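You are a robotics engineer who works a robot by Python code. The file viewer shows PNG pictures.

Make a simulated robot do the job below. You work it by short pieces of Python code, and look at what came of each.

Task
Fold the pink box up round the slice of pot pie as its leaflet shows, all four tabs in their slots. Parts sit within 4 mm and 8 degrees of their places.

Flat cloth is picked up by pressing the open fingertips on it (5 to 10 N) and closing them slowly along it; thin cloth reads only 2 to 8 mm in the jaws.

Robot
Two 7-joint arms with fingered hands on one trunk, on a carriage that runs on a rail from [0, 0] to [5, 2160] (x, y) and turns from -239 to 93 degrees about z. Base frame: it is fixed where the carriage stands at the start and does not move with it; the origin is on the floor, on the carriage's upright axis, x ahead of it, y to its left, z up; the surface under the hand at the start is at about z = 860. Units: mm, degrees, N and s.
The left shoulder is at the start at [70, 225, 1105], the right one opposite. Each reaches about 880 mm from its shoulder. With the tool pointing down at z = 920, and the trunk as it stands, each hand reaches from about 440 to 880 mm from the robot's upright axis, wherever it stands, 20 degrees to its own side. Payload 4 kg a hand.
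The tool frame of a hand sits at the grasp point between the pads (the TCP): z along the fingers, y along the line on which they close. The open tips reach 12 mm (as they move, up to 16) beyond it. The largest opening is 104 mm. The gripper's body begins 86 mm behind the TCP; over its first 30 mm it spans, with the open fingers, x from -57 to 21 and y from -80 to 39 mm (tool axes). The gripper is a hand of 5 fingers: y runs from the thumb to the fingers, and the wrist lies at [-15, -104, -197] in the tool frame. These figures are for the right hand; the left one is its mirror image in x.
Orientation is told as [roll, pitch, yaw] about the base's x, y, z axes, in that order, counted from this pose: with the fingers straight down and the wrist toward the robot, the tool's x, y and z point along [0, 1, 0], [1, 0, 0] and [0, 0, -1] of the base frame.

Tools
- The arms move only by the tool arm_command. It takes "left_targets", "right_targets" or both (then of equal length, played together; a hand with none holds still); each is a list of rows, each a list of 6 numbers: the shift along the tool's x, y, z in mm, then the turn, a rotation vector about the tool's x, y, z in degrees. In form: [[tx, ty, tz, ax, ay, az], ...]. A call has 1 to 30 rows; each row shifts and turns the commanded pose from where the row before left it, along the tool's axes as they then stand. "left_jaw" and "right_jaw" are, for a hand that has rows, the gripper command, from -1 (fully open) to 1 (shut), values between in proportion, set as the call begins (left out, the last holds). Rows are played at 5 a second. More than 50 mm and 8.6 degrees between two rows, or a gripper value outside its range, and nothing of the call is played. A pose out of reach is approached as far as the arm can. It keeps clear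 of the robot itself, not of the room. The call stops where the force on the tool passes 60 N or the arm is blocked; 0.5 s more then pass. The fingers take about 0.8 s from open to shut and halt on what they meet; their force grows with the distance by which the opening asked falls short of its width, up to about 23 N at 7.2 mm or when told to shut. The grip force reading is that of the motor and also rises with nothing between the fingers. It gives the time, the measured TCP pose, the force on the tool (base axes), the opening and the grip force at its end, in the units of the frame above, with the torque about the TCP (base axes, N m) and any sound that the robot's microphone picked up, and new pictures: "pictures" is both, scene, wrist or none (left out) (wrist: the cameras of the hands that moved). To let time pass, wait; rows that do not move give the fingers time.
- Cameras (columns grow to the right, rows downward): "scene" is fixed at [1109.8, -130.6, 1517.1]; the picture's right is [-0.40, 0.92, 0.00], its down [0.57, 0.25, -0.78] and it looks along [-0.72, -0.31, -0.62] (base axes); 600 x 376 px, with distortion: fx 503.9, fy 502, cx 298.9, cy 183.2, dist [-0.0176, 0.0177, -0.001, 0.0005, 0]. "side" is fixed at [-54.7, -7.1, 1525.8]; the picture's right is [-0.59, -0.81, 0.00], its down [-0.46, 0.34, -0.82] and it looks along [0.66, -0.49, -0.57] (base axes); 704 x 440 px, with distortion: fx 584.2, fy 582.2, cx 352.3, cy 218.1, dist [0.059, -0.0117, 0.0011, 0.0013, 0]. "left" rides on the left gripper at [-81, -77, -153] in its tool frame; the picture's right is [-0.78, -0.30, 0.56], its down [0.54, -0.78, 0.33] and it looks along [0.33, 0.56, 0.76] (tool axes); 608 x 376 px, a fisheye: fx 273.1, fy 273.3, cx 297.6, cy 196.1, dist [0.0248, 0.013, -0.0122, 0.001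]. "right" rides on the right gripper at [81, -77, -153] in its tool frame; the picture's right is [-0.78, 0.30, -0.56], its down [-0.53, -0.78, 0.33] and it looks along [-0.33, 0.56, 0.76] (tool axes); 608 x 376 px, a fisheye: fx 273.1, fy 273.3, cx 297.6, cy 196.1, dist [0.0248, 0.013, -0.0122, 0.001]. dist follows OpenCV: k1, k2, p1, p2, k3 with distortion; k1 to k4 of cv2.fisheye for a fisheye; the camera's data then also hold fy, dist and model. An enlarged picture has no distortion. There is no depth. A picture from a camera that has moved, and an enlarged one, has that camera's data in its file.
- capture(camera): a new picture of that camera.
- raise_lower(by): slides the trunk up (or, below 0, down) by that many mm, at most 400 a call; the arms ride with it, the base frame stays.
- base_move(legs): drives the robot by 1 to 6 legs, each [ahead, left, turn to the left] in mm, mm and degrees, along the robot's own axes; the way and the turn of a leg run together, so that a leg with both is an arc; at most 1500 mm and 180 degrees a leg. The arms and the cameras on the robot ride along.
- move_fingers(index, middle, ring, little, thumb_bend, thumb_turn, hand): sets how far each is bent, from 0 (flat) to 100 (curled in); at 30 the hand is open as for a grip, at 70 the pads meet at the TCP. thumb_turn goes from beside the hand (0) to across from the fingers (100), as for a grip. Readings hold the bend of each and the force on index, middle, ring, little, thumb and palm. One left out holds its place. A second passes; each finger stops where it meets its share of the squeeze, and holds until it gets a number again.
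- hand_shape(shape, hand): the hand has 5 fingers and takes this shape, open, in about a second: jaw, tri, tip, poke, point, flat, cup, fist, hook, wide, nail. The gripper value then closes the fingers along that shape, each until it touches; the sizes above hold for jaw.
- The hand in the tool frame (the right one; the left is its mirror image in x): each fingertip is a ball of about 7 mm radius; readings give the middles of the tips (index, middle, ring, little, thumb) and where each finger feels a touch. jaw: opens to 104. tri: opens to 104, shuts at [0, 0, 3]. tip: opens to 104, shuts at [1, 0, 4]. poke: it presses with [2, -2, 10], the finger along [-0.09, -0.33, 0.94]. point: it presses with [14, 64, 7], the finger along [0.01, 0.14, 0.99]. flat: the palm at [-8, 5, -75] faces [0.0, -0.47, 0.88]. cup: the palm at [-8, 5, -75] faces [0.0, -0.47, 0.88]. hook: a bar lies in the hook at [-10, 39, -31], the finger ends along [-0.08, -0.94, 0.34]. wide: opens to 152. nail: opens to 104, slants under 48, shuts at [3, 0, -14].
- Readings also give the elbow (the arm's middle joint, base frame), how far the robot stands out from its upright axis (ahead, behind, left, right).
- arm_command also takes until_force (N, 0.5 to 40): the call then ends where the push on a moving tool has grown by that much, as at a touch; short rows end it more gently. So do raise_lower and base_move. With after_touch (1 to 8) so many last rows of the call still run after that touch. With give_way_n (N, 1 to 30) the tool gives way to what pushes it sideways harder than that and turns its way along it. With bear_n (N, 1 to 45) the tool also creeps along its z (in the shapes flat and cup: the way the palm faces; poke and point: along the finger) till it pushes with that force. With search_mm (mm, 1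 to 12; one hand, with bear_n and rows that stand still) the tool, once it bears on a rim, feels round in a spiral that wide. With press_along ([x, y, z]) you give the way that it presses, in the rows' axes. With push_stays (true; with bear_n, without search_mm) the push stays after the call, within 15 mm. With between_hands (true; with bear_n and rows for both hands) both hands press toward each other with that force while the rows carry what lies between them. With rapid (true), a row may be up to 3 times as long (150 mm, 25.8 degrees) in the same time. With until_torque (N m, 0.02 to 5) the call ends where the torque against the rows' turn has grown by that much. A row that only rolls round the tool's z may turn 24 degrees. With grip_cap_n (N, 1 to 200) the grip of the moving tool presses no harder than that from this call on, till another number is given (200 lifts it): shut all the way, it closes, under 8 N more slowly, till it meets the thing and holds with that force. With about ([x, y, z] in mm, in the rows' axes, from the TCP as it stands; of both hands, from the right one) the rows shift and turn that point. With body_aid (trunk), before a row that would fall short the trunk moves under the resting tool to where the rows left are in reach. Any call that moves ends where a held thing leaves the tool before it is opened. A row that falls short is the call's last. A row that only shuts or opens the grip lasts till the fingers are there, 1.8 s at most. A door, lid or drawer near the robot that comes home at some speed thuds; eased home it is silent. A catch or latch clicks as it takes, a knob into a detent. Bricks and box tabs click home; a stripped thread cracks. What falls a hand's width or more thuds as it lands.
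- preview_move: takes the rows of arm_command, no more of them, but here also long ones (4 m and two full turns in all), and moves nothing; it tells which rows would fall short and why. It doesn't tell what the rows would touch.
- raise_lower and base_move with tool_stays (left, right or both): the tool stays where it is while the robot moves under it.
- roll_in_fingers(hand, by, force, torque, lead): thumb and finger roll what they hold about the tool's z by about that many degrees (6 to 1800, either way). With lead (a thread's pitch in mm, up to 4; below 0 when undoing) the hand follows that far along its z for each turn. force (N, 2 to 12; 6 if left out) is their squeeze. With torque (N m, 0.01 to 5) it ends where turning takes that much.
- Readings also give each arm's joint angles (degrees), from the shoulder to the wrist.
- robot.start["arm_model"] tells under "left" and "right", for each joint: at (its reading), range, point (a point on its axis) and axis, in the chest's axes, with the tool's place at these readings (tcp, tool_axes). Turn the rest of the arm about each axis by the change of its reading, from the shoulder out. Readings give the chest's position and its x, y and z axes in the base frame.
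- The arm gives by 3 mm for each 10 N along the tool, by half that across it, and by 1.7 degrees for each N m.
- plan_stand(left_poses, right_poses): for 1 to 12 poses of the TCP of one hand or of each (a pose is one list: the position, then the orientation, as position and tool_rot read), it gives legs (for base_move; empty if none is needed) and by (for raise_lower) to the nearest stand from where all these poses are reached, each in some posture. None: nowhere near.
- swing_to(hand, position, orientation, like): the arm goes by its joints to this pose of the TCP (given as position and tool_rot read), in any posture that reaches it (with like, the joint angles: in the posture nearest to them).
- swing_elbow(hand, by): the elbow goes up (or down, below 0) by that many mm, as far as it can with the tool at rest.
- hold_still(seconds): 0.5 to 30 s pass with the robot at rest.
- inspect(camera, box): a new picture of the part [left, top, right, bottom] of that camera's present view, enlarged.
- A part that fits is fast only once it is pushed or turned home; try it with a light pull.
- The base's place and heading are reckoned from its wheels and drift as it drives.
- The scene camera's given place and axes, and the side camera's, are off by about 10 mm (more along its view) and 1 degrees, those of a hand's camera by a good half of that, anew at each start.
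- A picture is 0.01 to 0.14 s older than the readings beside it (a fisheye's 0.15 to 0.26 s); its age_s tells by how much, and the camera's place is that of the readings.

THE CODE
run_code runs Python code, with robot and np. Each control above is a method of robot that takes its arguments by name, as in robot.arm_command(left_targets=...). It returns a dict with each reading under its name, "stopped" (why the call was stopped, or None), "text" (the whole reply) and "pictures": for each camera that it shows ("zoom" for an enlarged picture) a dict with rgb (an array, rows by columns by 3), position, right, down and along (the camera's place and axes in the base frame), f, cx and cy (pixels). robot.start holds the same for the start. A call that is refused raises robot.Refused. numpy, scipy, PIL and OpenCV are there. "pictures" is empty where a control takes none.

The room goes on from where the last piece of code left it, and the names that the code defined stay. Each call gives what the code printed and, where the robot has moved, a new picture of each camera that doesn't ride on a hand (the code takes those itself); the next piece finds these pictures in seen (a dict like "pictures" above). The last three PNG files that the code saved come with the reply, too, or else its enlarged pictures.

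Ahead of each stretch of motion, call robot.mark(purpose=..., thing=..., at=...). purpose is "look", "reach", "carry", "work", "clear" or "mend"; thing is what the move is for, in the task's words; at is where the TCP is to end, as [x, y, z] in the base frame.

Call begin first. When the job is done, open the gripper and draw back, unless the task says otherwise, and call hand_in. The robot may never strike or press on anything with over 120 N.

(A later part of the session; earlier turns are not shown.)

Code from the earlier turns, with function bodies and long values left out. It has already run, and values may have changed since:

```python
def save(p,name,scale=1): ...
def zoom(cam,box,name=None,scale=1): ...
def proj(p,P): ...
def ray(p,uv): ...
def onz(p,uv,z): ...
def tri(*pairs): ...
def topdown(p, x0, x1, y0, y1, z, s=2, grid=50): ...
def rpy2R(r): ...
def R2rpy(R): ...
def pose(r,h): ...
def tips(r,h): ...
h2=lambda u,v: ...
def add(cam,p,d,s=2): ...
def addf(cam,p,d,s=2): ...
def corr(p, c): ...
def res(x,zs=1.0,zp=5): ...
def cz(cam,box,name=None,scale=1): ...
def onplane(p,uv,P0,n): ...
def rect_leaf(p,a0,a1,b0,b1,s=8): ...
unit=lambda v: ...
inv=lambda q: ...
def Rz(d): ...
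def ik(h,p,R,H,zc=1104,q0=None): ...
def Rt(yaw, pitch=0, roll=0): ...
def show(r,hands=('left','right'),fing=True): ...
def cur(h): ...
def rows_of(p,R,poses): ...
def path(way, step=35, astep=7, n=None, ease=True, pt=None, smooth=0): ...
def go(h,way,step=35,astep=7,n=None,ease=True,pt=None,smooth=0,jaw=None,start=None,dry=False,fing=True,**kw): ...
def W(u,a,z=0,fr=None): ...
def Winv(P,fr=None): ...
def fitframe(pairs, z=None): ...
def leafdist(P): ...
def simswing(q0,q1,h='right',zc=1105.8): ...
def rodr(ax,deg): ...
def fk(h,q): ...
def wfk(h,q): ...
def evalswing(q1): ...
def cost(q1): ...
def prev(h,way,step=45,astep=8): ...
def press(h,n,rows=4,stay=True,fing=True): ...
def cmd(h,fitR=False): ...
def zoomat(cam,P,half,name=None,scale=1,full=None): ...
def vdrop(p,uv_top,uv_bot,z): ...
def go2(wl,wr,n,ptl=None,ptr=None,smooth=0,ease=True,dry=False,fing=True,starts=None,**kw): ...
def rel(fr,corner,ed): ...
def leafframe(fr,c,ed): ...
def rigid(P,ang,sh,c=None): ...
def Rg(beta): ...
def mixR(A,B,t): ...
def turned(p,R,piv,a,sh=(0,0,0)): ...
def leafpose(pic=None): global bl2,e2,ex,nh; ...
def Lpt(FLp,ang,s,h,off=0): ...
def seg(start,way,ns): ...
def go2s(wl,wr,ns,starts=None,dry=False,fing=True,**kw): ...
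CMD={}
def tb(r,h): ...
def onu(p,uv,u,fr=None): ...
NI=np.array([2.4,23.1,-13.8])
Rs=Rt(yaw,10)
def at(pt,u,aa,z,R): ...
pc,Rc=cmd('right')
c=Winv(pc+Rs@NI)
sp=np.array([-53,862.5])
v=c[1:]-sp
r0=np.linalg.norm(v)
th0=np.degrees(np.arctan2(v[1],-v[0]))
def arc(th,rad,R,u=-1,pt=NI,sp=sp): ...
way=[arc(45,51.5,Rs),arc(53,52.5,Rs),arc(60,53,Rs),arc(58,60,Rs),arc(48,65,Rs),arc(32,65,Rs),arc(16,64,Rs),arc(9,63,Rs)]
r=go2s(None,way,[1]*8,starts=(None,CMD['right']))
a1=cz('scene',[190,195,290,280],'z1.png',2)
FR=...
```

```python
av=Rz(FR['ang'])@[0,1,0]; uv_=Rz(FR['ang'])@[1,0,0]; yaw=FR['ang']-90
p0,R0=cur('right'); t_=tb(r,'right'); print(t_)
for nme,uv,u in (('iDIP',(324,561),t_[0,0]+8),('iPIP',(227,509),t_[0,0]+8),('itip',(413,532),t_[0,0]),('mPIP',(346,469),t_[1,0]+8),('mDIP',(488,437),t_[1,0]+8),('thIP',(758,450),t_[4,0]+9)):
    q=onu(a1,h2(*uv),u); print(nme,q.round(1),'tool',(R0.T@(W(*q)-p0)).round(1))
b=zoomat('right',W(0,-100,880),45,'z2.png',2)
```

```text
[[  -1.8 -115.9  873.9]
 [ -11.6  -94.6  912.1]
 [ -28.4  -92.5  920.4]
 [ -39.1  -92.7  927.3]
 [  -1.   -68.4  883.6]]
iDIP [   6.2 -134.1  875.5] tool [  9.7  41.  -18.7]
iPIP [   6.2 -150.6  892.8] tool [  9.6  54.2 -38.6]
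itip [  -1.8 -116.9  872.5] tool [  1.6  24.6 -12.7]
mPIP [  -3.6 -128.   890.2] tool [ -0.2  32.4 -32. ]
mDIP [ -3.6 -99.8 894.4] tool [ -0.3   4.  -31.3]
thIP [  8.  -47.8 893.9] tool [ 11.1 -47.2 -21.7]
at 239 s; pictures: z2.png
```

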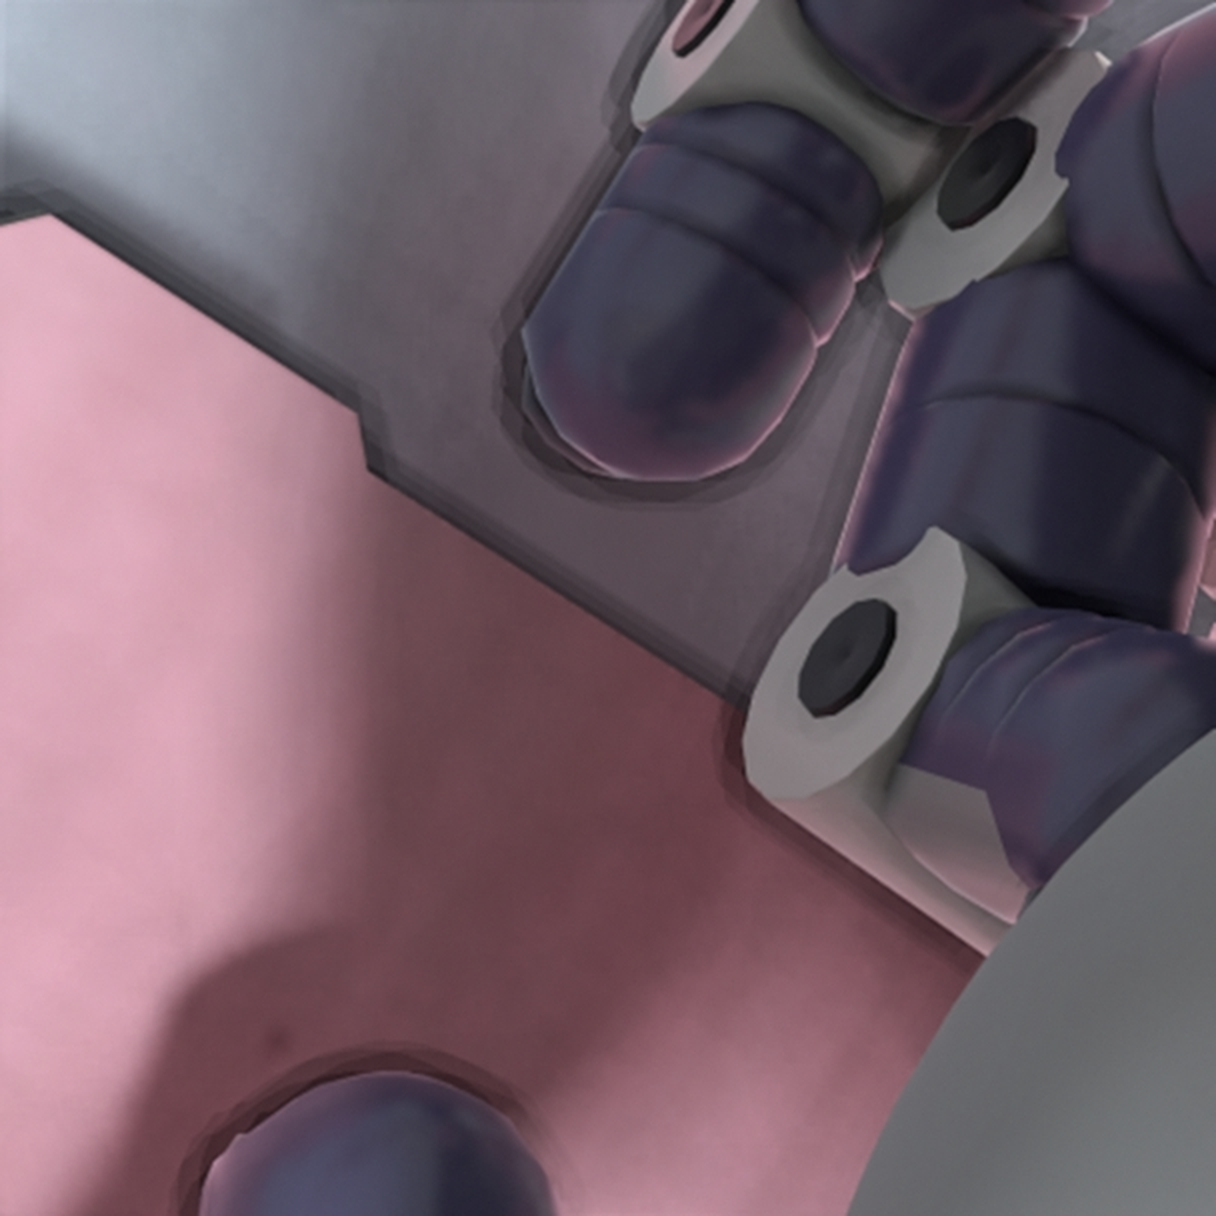

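```python
def dd(t): return np.array([-np.cos(np.radians(t)),np.sin(np.radians(t))])
def nn(t): return np.array([np.sin(np.radians(t)),np.cos(np.radians(t))])
def chain(phi,beta):
    s1=np.array([0,862.3])+50*dd(phi); s2=s1+5.5*dd(phi+beta/2); return s1,s2,s2+48*dd(phi+beta)
def ballpose(phi,beta,pit,s=None,u=0):
    th=phi+beta; tp=np.radians(th+pit)
    if s is None: s=np.clip((8.8-8*np.cos(tp))/np.sin(tp),2,11)
    C=chain(phi,beta)[2]-s*dd(th)-7.5*nn(th); print(phi,beta,pit,'s',round(float(s),1),C.round(1),'end',chain(phi,beta)[2].round(1))
    return at(NI,u,C[0],C[1],Rt(yaw,pit))
way=[at(NI,0,-111,869.3,Rt(yaw,10)),at(NI,0,-101,869.3,Rt(yaw,9)),ballpose(5,27,8),ballpose(12,40,5),ballpose(18,55,1),ballpose(24,72,-4)]
robot.mark(purpose='work',thing="box's back flap (raise and crease)",at=way[-1][0].tolist())
r=go2s(None,way,[1,2,2,2,2,2],starts=(None,CMD['right']),until_force=9)
print(tb(r,'right'))
a1=cz('scene',[190,185,300,275],'z1.png',2)
b=zoomat('right',W(0,-50,890),60,'z2.png',2)
```

```text
5 27 8 s 4.2 [-96.2 885.3] end [-95.7 893.8]
12 40 5 s 5.3 [-85.8 904.6] end [-83.1 913.4]
18 55 1 s 6.9 [-70.6 918.8] end [-65.4 927.6]
24 72 -4 s 9.1 [-51.8 926.9] end [-43.4 935.1]
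t 243.2 stopped: None | base [-2.7, 1.5, -25.0] chest [-0.9, 1.2, 1111.8]
  right [544.6, -448.4, 911.3] [-0.1, -3.7, -58.1] F [1.5, -0.8, 0.4] T [-0.02, 0.02, 0.01] w 34.7 gf 0.1 nail
    bend [67.0, 93.0, 95.0, 96.0, 48.0, 100.0] ff [2.0, 0.4, 0.0, 0.0, 0.0, 0.0] q [69.8, 25.4, -60.7, 84.1, 27.8, -99.4, 74.1] elbow [187.1, -474.7, 1013.6]
    tips(tool) [[1.5, 24.9, -14.3], [-8.4, -4.3, -47.7], [-25.3, -7.7, -55.5], [-36.0, -8.7, -62.3], [2.3, -25.1, -15.1]]
    tips(base) [[558.5, -467.9, 927.2], [533.6, -446.5, 958.6], [517.2, -452.2, 966.2], [507.4, -456.6, 973.0], [532.8, -425.1, 924.7]]
  * left_still pressing with 13
  * left_touch [[-11.3, 95.1, -18.9], [10.7, 104.4, -15.2], [32.9, 95.1, -19.3], None, None]
  * right_touch [[1.0, 19.3, -14.3], [-10.9, 18.7, -21.4], None, None, None]
  * right joints allow a turn about the tool's z of [80.0, -140.0]
[[  0.2 -52.2 927.2]
 [ -9.4 -20.8 958.6]
 [-26.2 -16.8 966.2]
 [-36.9 -15.3 973. ]
 [  1.4  -2.2 924.7]]
at 243 s; pictures: scene, side, z1.png, z2.png
```

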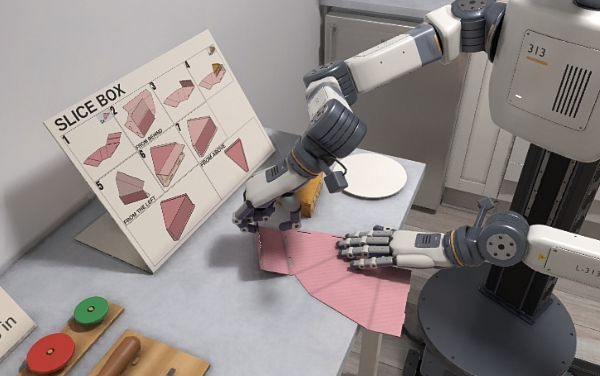

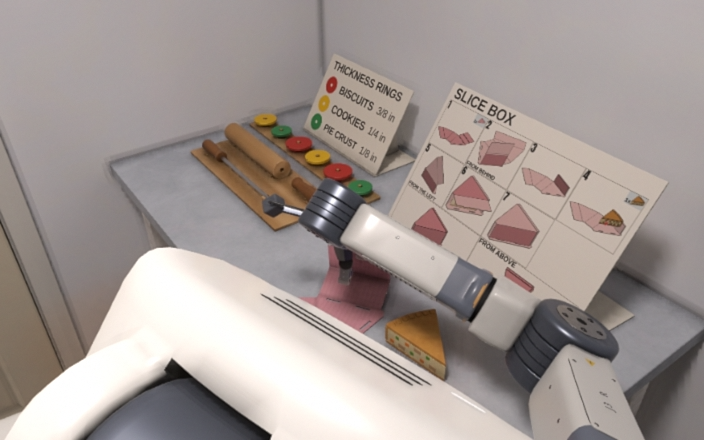

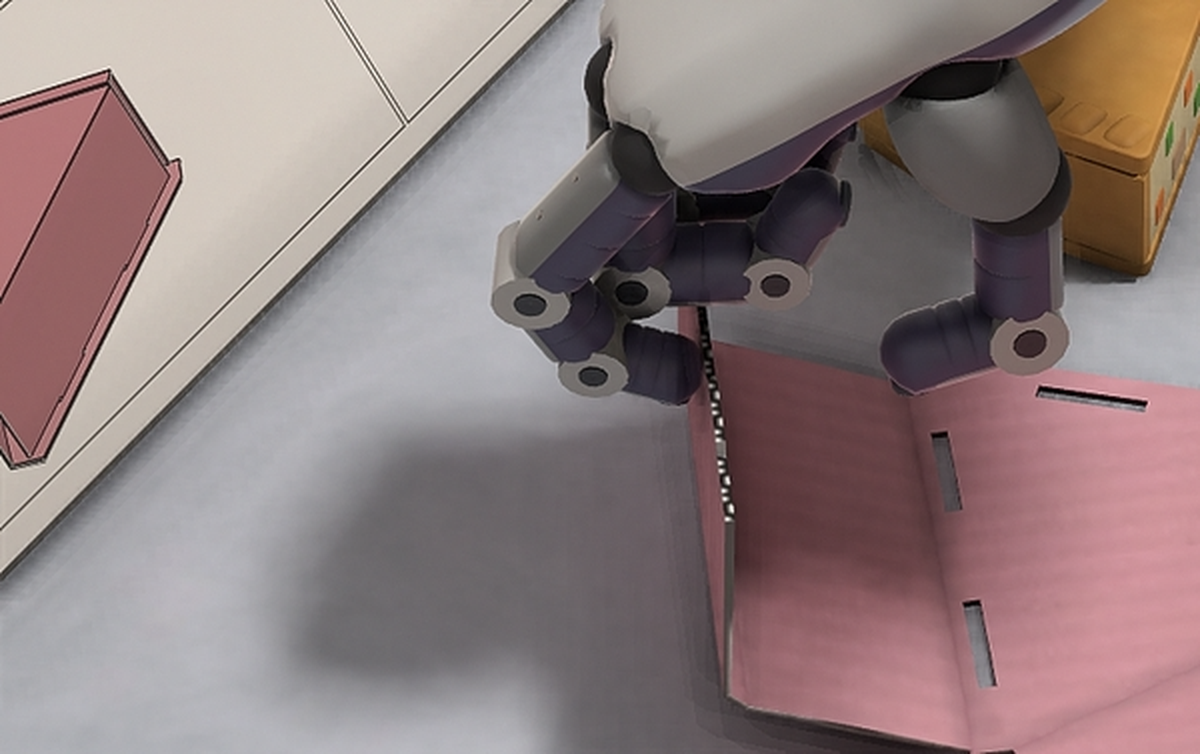

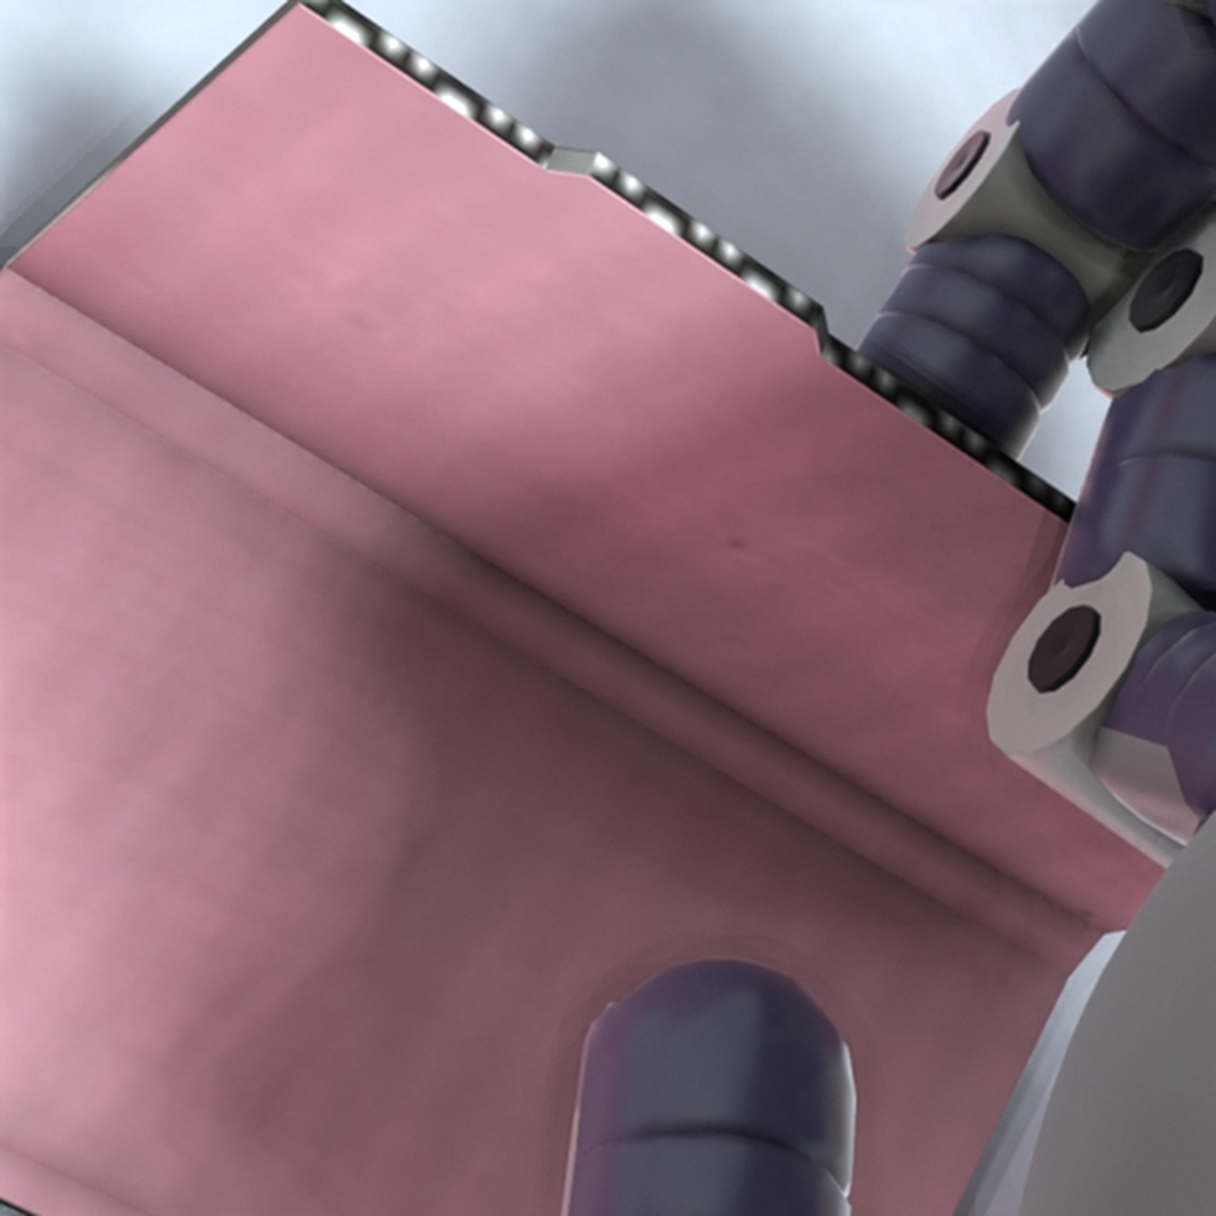

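```python
for nme,uv in (('end',(731,520)),('spine2',(729,697)),('spine1',(748,710)),('hinge',(974,751))): print(nme,onu(a1,h2(*uv),55).round(1))
way=[ballpose(33,84,-11),ballpose(42,96,-15,s=11),ballpose(45,112,-15,s=11),ballpose(40,132,-11,s=11),ballpose(33,152,-6,s=11),ballpose(29,166,-3,s=11)]
r=go2s(None,way,[2]*6,starts=(None,CMD['right']),dry=True)
robot.mark(purpose='work',thing="box's back flap (fold the inner panel over)",at=way[-1][0].tolist())
r=go2s(None,way,[2]*6,starts=(None,CMD['right']),until_force=9)
print(tb(r,'right'))
a1=cz('scene',[220,185,330,275],'z1.png',2)
b=zoomat('right',W(0,-10,885),60,'z2.png',2)
```

```text
end [ 55.  -44.6 936.9]
spine2 [ 55.  -48.  887.8]
spine1 [ 55.  -44.4 883.3]
hinge [ 55.    0.6 863.1]
33 84 -11 s 11.0 [-33.2 931.2] end [-21.6 937.6]
42 96 -15 s 11.0 [-14.7 931.6] end [ -1.5 933.4]
45 112 -15 s 11.0 [ -3.2 924.4] end [  9.9 921.8]
40 132 -11 s 11.0 [ -1.2 912.3] end [ 10.7 906.4]
33 152 -6 s 11.0 [ -2.6 899. ] end [  7.7 890.5]
29 166 -3 s 11.0 [ -4.  889.3] end [  4.7 879.2]
every row is in reach
right fingertips at the last pose, as now bent (base frame): [[534.0, -429.0, 890.0], [508.0, -408.0, 922.0], [492.0, -413.0, 929.0], [483.0, -419.0, 936.0], [507.0, -386.0, 889.0]]
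t 247.8 stopped: None | base [-2.7, 1.5, -25.0] chest [-1.3, 1.5, 1108.8]
  right [520.5, -409.8, 875.5] [-0.1, -2.9, -57.7] F [-0.7, -0.5, 0.8] T [-0.01, -0.03, 0.02] w 34.5 gf 0.1 nail
    bend [67.0, 93.0, 95.0, 96.0, 49.0, 100.0] ff [1.1, 0.0, 0.0, 0.0, 0.0, 0.0] q [65.6, 25.8, -62.8, 91.9, 26.8, -102.6, 80.2] elbow [175.2, -475.4, 988.3]
    tips(tool) [[1.5, 24.9, -14.3], [-8.4, -4.3, -47.7], [-25.3, -7.7, -55.5], [-36.0, -8.7, -62.3], [2.3, -25.1, -15.1]]
    tips(base) [[534.7, -429.4, 891.0], [509.9, -408.6, 922.9], [493.6, -414.4, 930.6], [483.8, -419.0, 937.3], [508.7, -386.7, 889.3]]
  * left_still pressing with 13
  * left_touch [None, [11.6, 104.9, -16.3], [32.8, 96.1, -18.9], None, None]
  * right_touch [[4.8, 21.6, -5.7], None, None, None, None]
  * right joints allow a turn about the tool's z of [110.0, -170.0]
[[  0.7  -6.9 891. ]
 [ -9.2  24.  922.9]
 [-26.   27.8 930.6]
 [-36.7  29.1 937.3]
 [  1.5  43.1 889.3]]
at 248 s; pictures: scene, side, z1.png, z2.png
```

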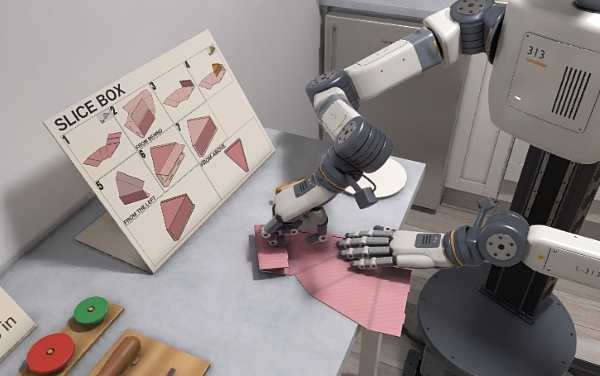

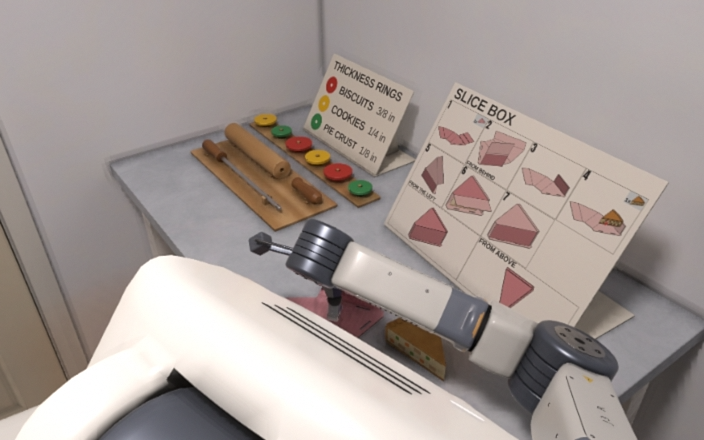

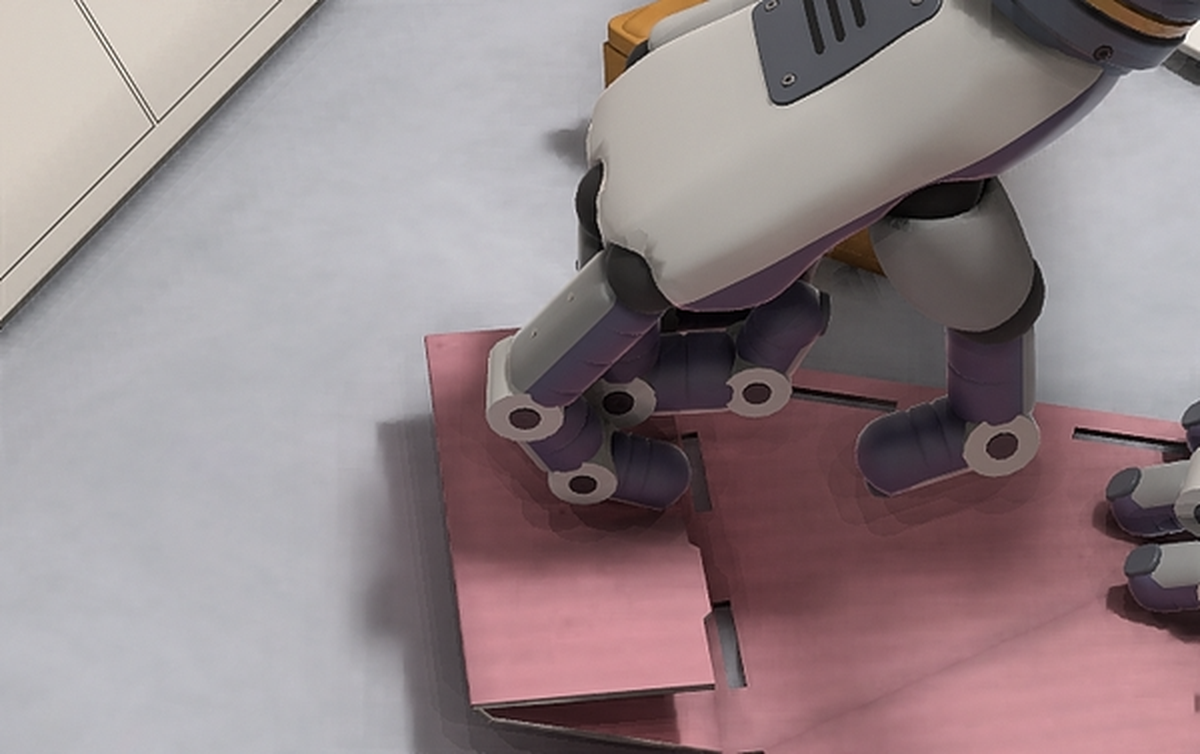

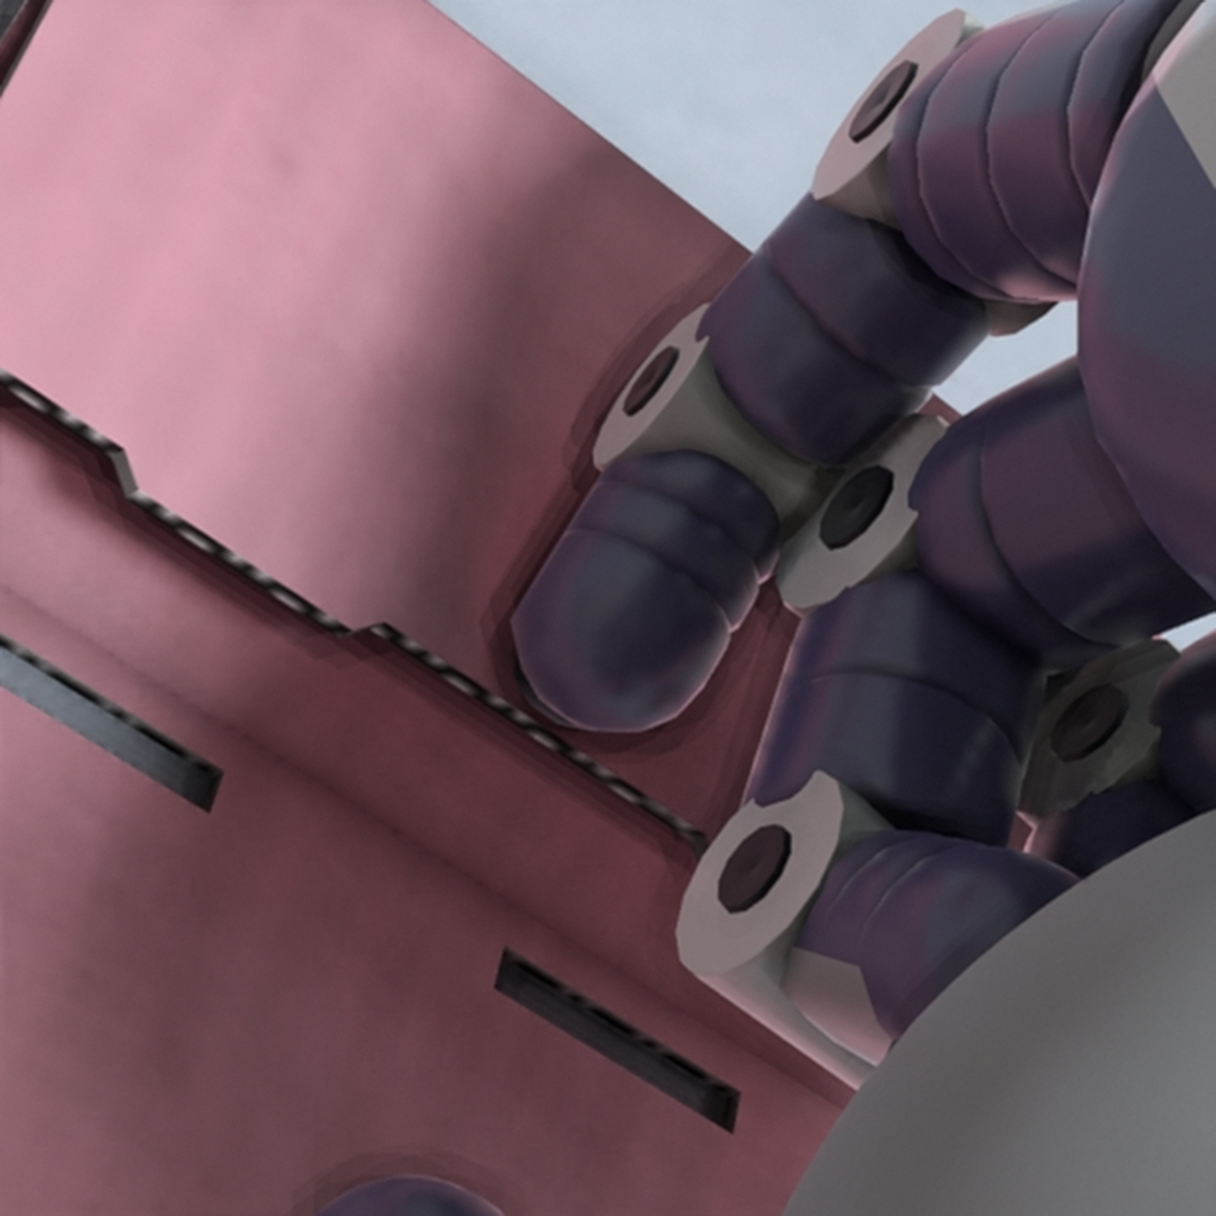

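```python
way=[at(NI,0,-9,905,Rt(yaw,0)),at(NI,0,-17,922,Rt(yaw,5)),at(NI,0,-27,936,Rt(yaw,11))]
robot.mark(purpose='work',thing="box's back wall (get behind the outer wall)",at=way[-1][0].tolist())
r=go2s(None,way,[1,2,2],starts=(None,CMD['right']),fing=False)
r=robot.hand_shape(shape='tip',hand='right'); show(r,('right',))
print(tb(r,'right'))
a1=cz('scene',[220,195,330,285],'z1.png',2)
```

```text
t 249.3 stopped: None | base [-2.7, 1.5, -25.0] chest [-1.2, 1.5, 1108.8]
  right [529.6, -425.4, 927.6] [-0.1, 11.0, -57.8] F [-0.5, 0.0, 0.0] T [-0.04, 0.02, 0.02] w 34.6 gf 0.0 nail
  * left_still pressing with 13
  * left_touch [[-11.6, 95.7, -20.0], [11.2, 104.9, -15.8], None, None, None]
  * right joints allow a turn about the tool's z of [70.0, -130.0]
t 250.2 stopped: None | base [-2.7, 1.5, -25.0] chest [-1.2, 1.4, 1108.9]
  right [529.5, -425.6, 927.2] [-0.1, 10.9, -57.8] F [0.4, -0.2, 0.3] T [0.03, -0.01, 0.01] w 91.3 gf 0.0 tip
    bend [33.0, 93.0, 95.0, 96.0, 34.0, 98.0] ff [0.0, 0.0, 0.0, 0.0, 0.1, 0.0] q [72.2, 23.0, -54.5, 78.7, 40.0, -105.9, 69.6] elbow [197.4, -466.9, 1021.6]
    tips(tool) [[-0.3, 55.9, 3.1], [-8.4, -4.3, -47.7], [-25.3, -7.7, -55.5], [-36.0, -8.7, -62.3], [0.7, -59.2, 2.2]]
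    tips(base) [[558.2, -471.7, 913.6], [525.0, -434.1, 974.9], [509.7, -441.5, 983.2], [500.9, -447.5, 990.1], [498.9, -375.7, 936.2]]
  * left_still pressing with 13
  * left_touch [[-12.8, 94.4, -18.4], [9.7, 105.8, -14.9], [32.6, 96.4, -18.6], None, None]
[[ -2.1 -55.2 913.6]
 [-10.   -5.7 974.9]
 [-26.9  -3.8 983.2]
 [-37.6  -4.1 990.1]
 [ -0.9  57.6 936.2]]
at 250 s; pictures: scene, side, z1.png
```

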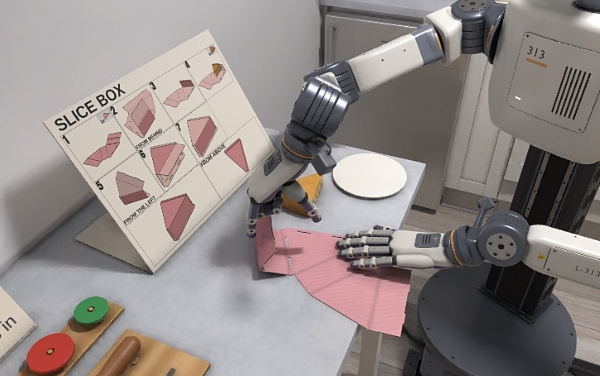

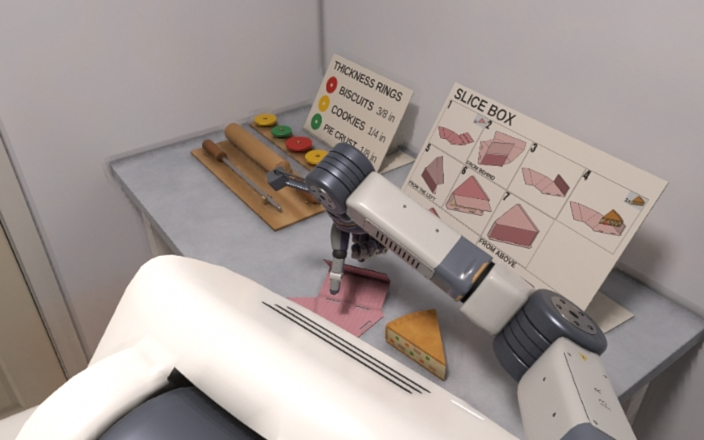

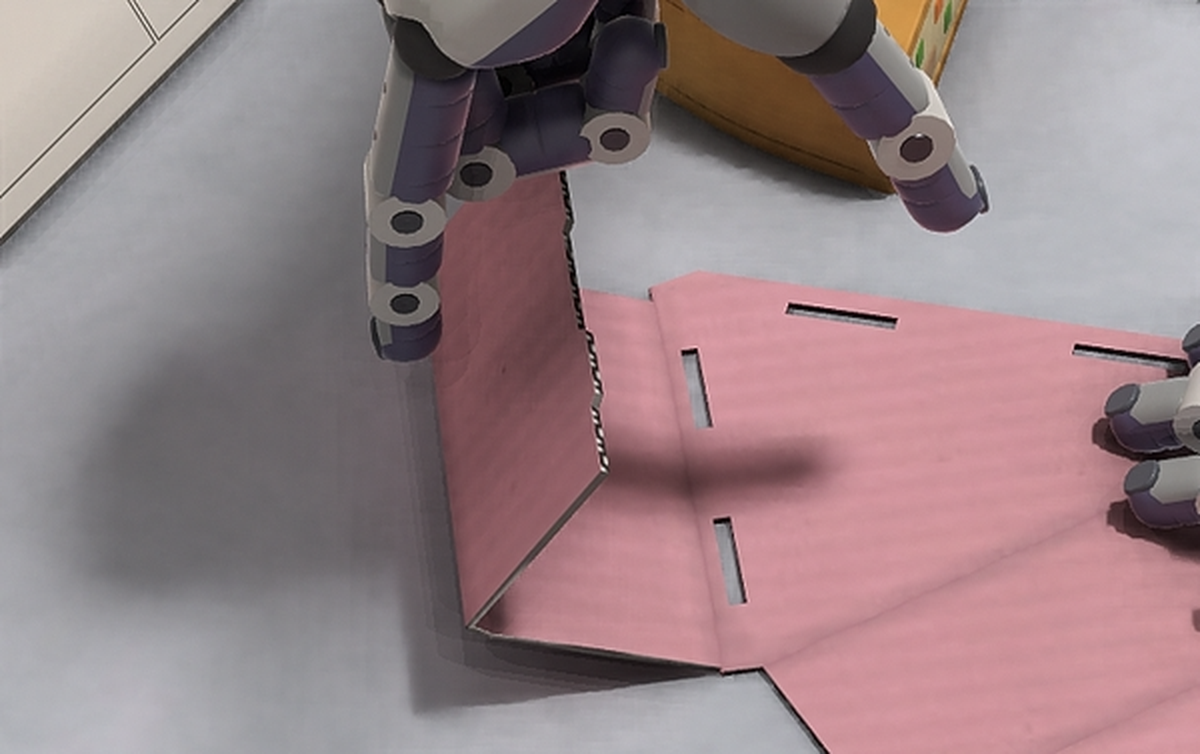

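```python
FR=fitframe({'B1':onz(a1,h2(722,670),863),'B2':onz(a1,h2(763,668),863),'B4':onz(a1,h2(698,271),863),'S1':onz(a1,h2(730,560),863),'S2':onz(a1,h2(696,388),863),'S3':onz(a1,h2(842,315),863)})
av=Rz(FR['ang'])@[0,1,0]; uv_=Rz(FR['ang'])@[1,0,0]; yaw=FR['ang']-90
P_={}
for nme,uv in (('end',(604,474)),('spine2',(472,627)),('spine1',(490,636)),('hinge',(722,671))): P_[nme]=onu(a1,h2(*uv),55); print(nme,P_[nme].round(1))
an=lambda A,B: np.degrees(np.arctan2(B[2]-A[2],-(B[1]-A[1])))
print(an(P_['hinge'],P_['spine1']),an(P_['spine1'],P_['spine2']),an(P_['spine2'],P_['end']))
p0,R0=cur('right')
for nme,uv,u in (('iDIP',(405,303),6),('iPIP',(406,222),6),('thIP',(917,147),8)):
    q=onu(a1,h2(*uv),u); print(nme,q.round(1),'tool',(R0.T@(W(*q)-p0)).round(1))
print(tb(r,'left'))
```

```text
frame [ 530.58 -424.19] 32.72 res [0.3 0.4 0.6 0.3 0.2 0.5]
end [ 55.  -21.6 923.2]
spine2 [ 55.  -49.7 884.6]
spine1 [ 55.  -46.3 881.3]
hinge [ 55.    0.  862.2]
22.40881565627262 43.85481640838141 126.10864259372003
iDIP [  6.  -56.  928.4] tool [  8.2  54.1 -11.7]
iPIP [  6.  -54.2 950.2] tool [  8.1  48.2 -32.7]
thIP [  8.   48.5 956.4] tool [  9.2 -53.8 -19.4]
[[-11.2 119.7 868. ]
 [  4.1  99.6 865.4]
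 [ 29.4  97.8 868.3]
 [ 59.4 109.5 872.9]
 [-16.6 172.9 875.1]]
at 250 s; pictures: none, as the robot has not moved
```

```python
TI=np.array([0.5,45.5,3.5])
way=[at(TI,0,-64,905,Rt(yaw,19)),at(TI,0,-65,885,Rt(yaw,24)),at(TI,0,-60,873,Rt(yaw,25)),at(TI,0,-52,872.5,Rt(yaw,25)),at(TI,0,-46,880,Rt(yaw,24)),at(TI,0,-39,887,Rt(yaw,23)),at(TI,0,-23.5,894,Rt(yaw,20)),at(TI,0,-9,898,Rt(yaw,17)),at(TI,0,4,899,Rt(yaw,16))]
ns=[3,1,1,1,1,1,2,2,2]
r=go2s(None,way,ns,starts=(None,CMD['right']),dry=True)
robot.mark(purpose='work',thing="box's back wall (stand it up)",at=way[-1][0].tolist())
r=go2s(None,way,ns,starts=(None,CMD['right']),right_jaw=-0.5,grip_cap_n=6,until_force=7)
print(tb(r,'right'))
a1=cz('scene',[235,195,345,285],'z1.png',2)
b=zoomat('right',W(0,20,885),60,'z2.png',2)
```

```text
every row is in reach
right fingertips at the last pose, as now bent (base frame): [[535.0, -431.0, 897.0], [503.0, -397.0, 962.0], [489.0, -404.0, 971.0], [481.0, -412.0, 977.0], [475.0, -336.0, 930.0]]
t 257.8 stopped: None | base [-2.7, 1.5, -25.0] chest [-1.0, 0.9, 1110.8]
  right [504.7, -385.3, 914.6] [-0.3, 16.1, -57.6] F [1.5, -1.2, 0.1] T [-0.02, -0.01, 0.03] w 76.0 gf 0.0 tip
    bend [40.0, 93.0, 95.0, 96.0, 41.0, 99.0] ff [1.6, 0.0, 0.1, 0.1, 0.0, 0.0] q [72.2, 24.6, -58.7, 84.5, 48.6, -107.9, 77.2] elbow [192.3, -477.6, 1025.6]
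    tips(tool) [[-0.2, 45.8, 4.0], [-8.4, -4.3, -47.7], [-25.0, -7.3, -55.0], [-36.2, -7.6, -60.2], [-0.5, -47.5, 3.6]]
    tips(base) [[527.5, -421.6, 898.1], [502.7, -397.4, 961.7], [488.3, -405.5, 969.6], [479.5, -412.5, 974.7], [479.3, -346.2, 924.3]]
  * left_still pressing with 13
  * left_touch [[-12.1, 95.2, -19.0], [9.9, 105.9, -15.5], None, None, None]
  * right_touch [[-0.3, 41.7, 6.6], None, None, None, None]
  * right joints allow a turn about the tool's z of [80.0, -150.0]
[[ -1.2   3.8 898.1]
 [ -9.   37.6 961.7]
 [-25.5  38.6 969.6]
 [-36.7  37.5 974.7]
 [ -1.   93.3 924.3]]
at 258 s; pictures: scene, side, z1.png, z2.png
```

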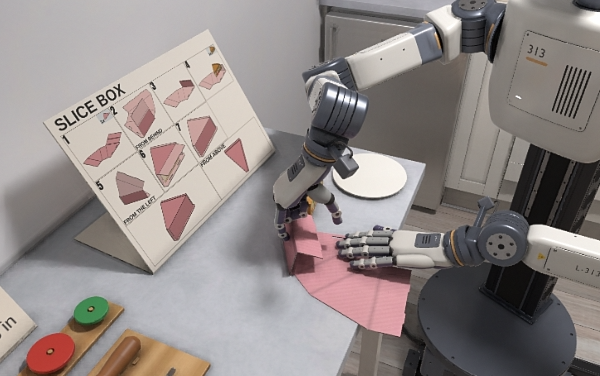

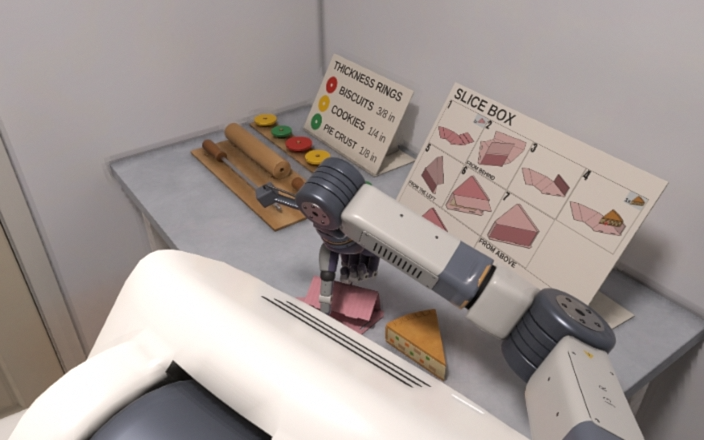

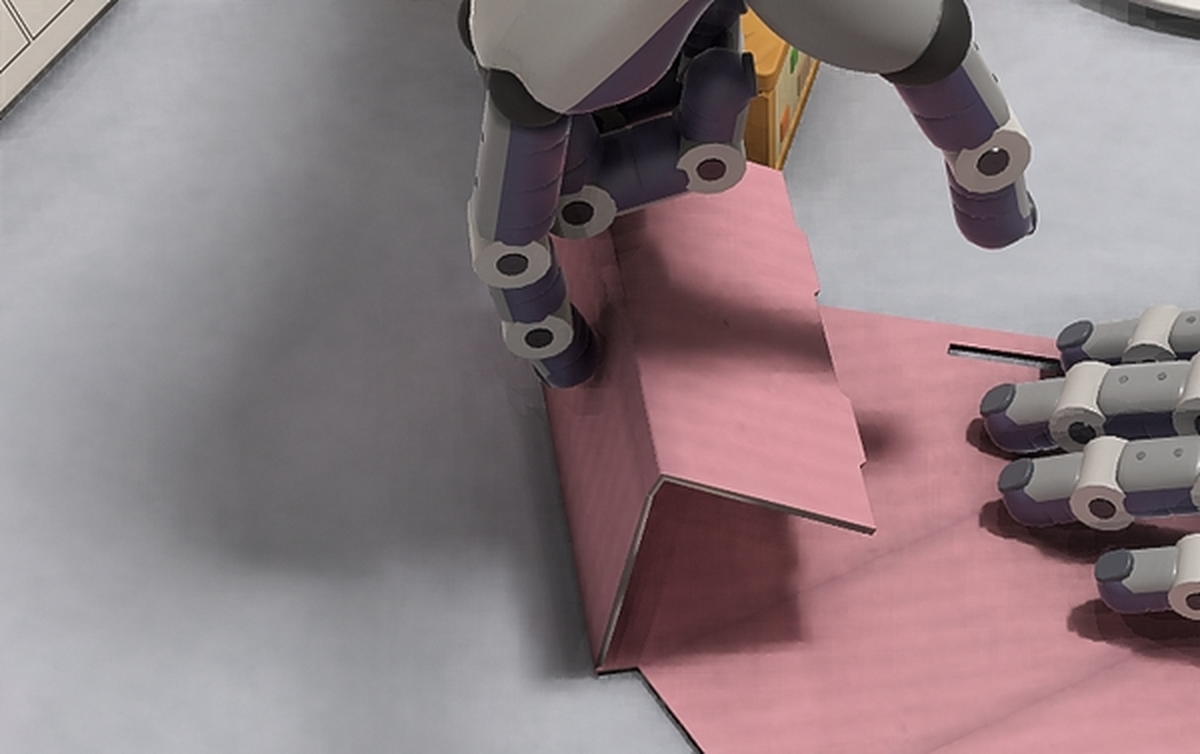

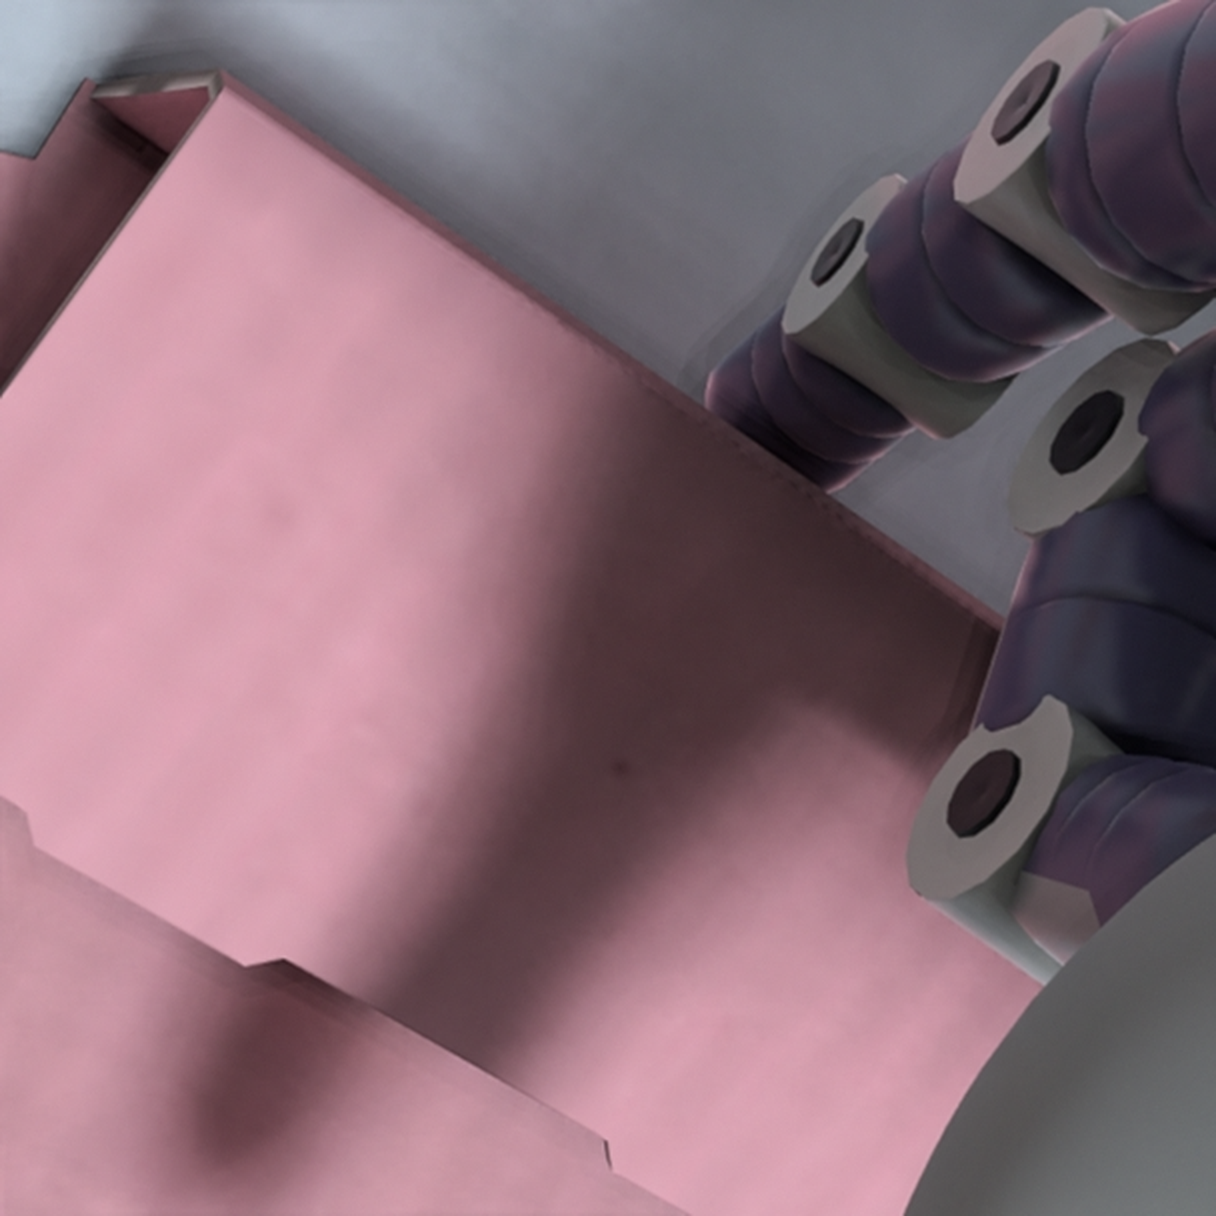

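```python
def meas(pic,d,u=55):
    P_={k:onu(pic,h2(*v),u) for k,v in d.items()}
    print({k:v[1:].round(1).tolist() for k,v in P_.items()}); ks=list(P_)
    print([round(an(P_[ks[i]],P_[ks[i+1]])%360,1) for i in range(len(ks)-1)])
meas(a1,{'hinge':(599,668),'s1':(651,496),'s2':(663,478),'end':(874,530)})
def pin(aa,z,pit,u=0): return at(np.array([0,0,3.5]),u,aa,z,Rt(yaw,pit))
# opening 38 -> tip spacing 52
way=[pin(34,913,20),pin(20,911,23),pin(15.5,906,18),pin(16,900,9),pin(16.5,895,2)]
robot.mark(purpose='work',thing="box's back wall (fold the inner wall down)",at=way[-1][0].tolist())
r=go2s(None,way,[2,2,2,2,2],starts=(None,CMD['right']),right_jaw=0.27,grip_cap_n=9)
print(tb(r,'right'))
a1=cz('scene',[235,195,345,285],'z1.png',2)
b=zoomat('right',W(0,20,885),60,'z2.png',2)
```

```text
{'hinge': [0.5, 863.1], 's1': [12.0, 911.2], 's2': [14.5, 915.8], 'end': [57.0, 893.5]}
[np.float64(103.5), np.float64(118.0), np.float64(207.6)]
t 260.3 stopped: None | base [-2.7, 1.5, -25.0] chest [-2.2, 1.0, 1110.0]
  right [522.9, -410.1, 898.8] [-0.1, 2.0, -57.4] F [-0.3, -0.3, 1.1] T [0.03, -0.02, -0.02] w 30.4 gf 0.3 tip
    bend [56.0, 95.0, 97.0, 98.0, 63.0, 100.0] ff [0.1, 0.0, 0.0, 0.0, 0.7, 0.0] q [71.7, 26.6, -65.1, 88.6, 36.9, -102.0, 80.0] elbow [183.6, -483.0, 1020.8]
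    tips(tool) [[0.2, 25.0, 2.5], [-9.0, -4.4, -51.0], [-25.6, -5.9, -57.4], [-36.1, -7.3, -63.8], [-0.1, -16.0, 1.9]]
    tips(base) [[536.5, -431.0, 895.4], [514.0, -412.7, 949.9], [499.3, -420.6, 956.4], [489.9, -425.2, 962.9], [514.2, -396.6, 897.5]]
  * left_still pressing with 13
  * left_touch [[-11.4, 93.8, -19.6], [11.0, 104.7, -14.6], None, None, None]
  * right_touch [None, None, None, None, [-0.2, -9.7, 6.9]]
  * right joints allow a turn about the tool's z of [90.0, -160.0]
[[  1.3  -8.9 895.4]
 [ -7.8  18.6 949.9]
 [-24.3  20.  956.4]
 [-34.8  21.1 962.9]
 [  1.1  32.1 897.5]]
at 260 s; pictures: scene, side, z1.png, z2.png
```

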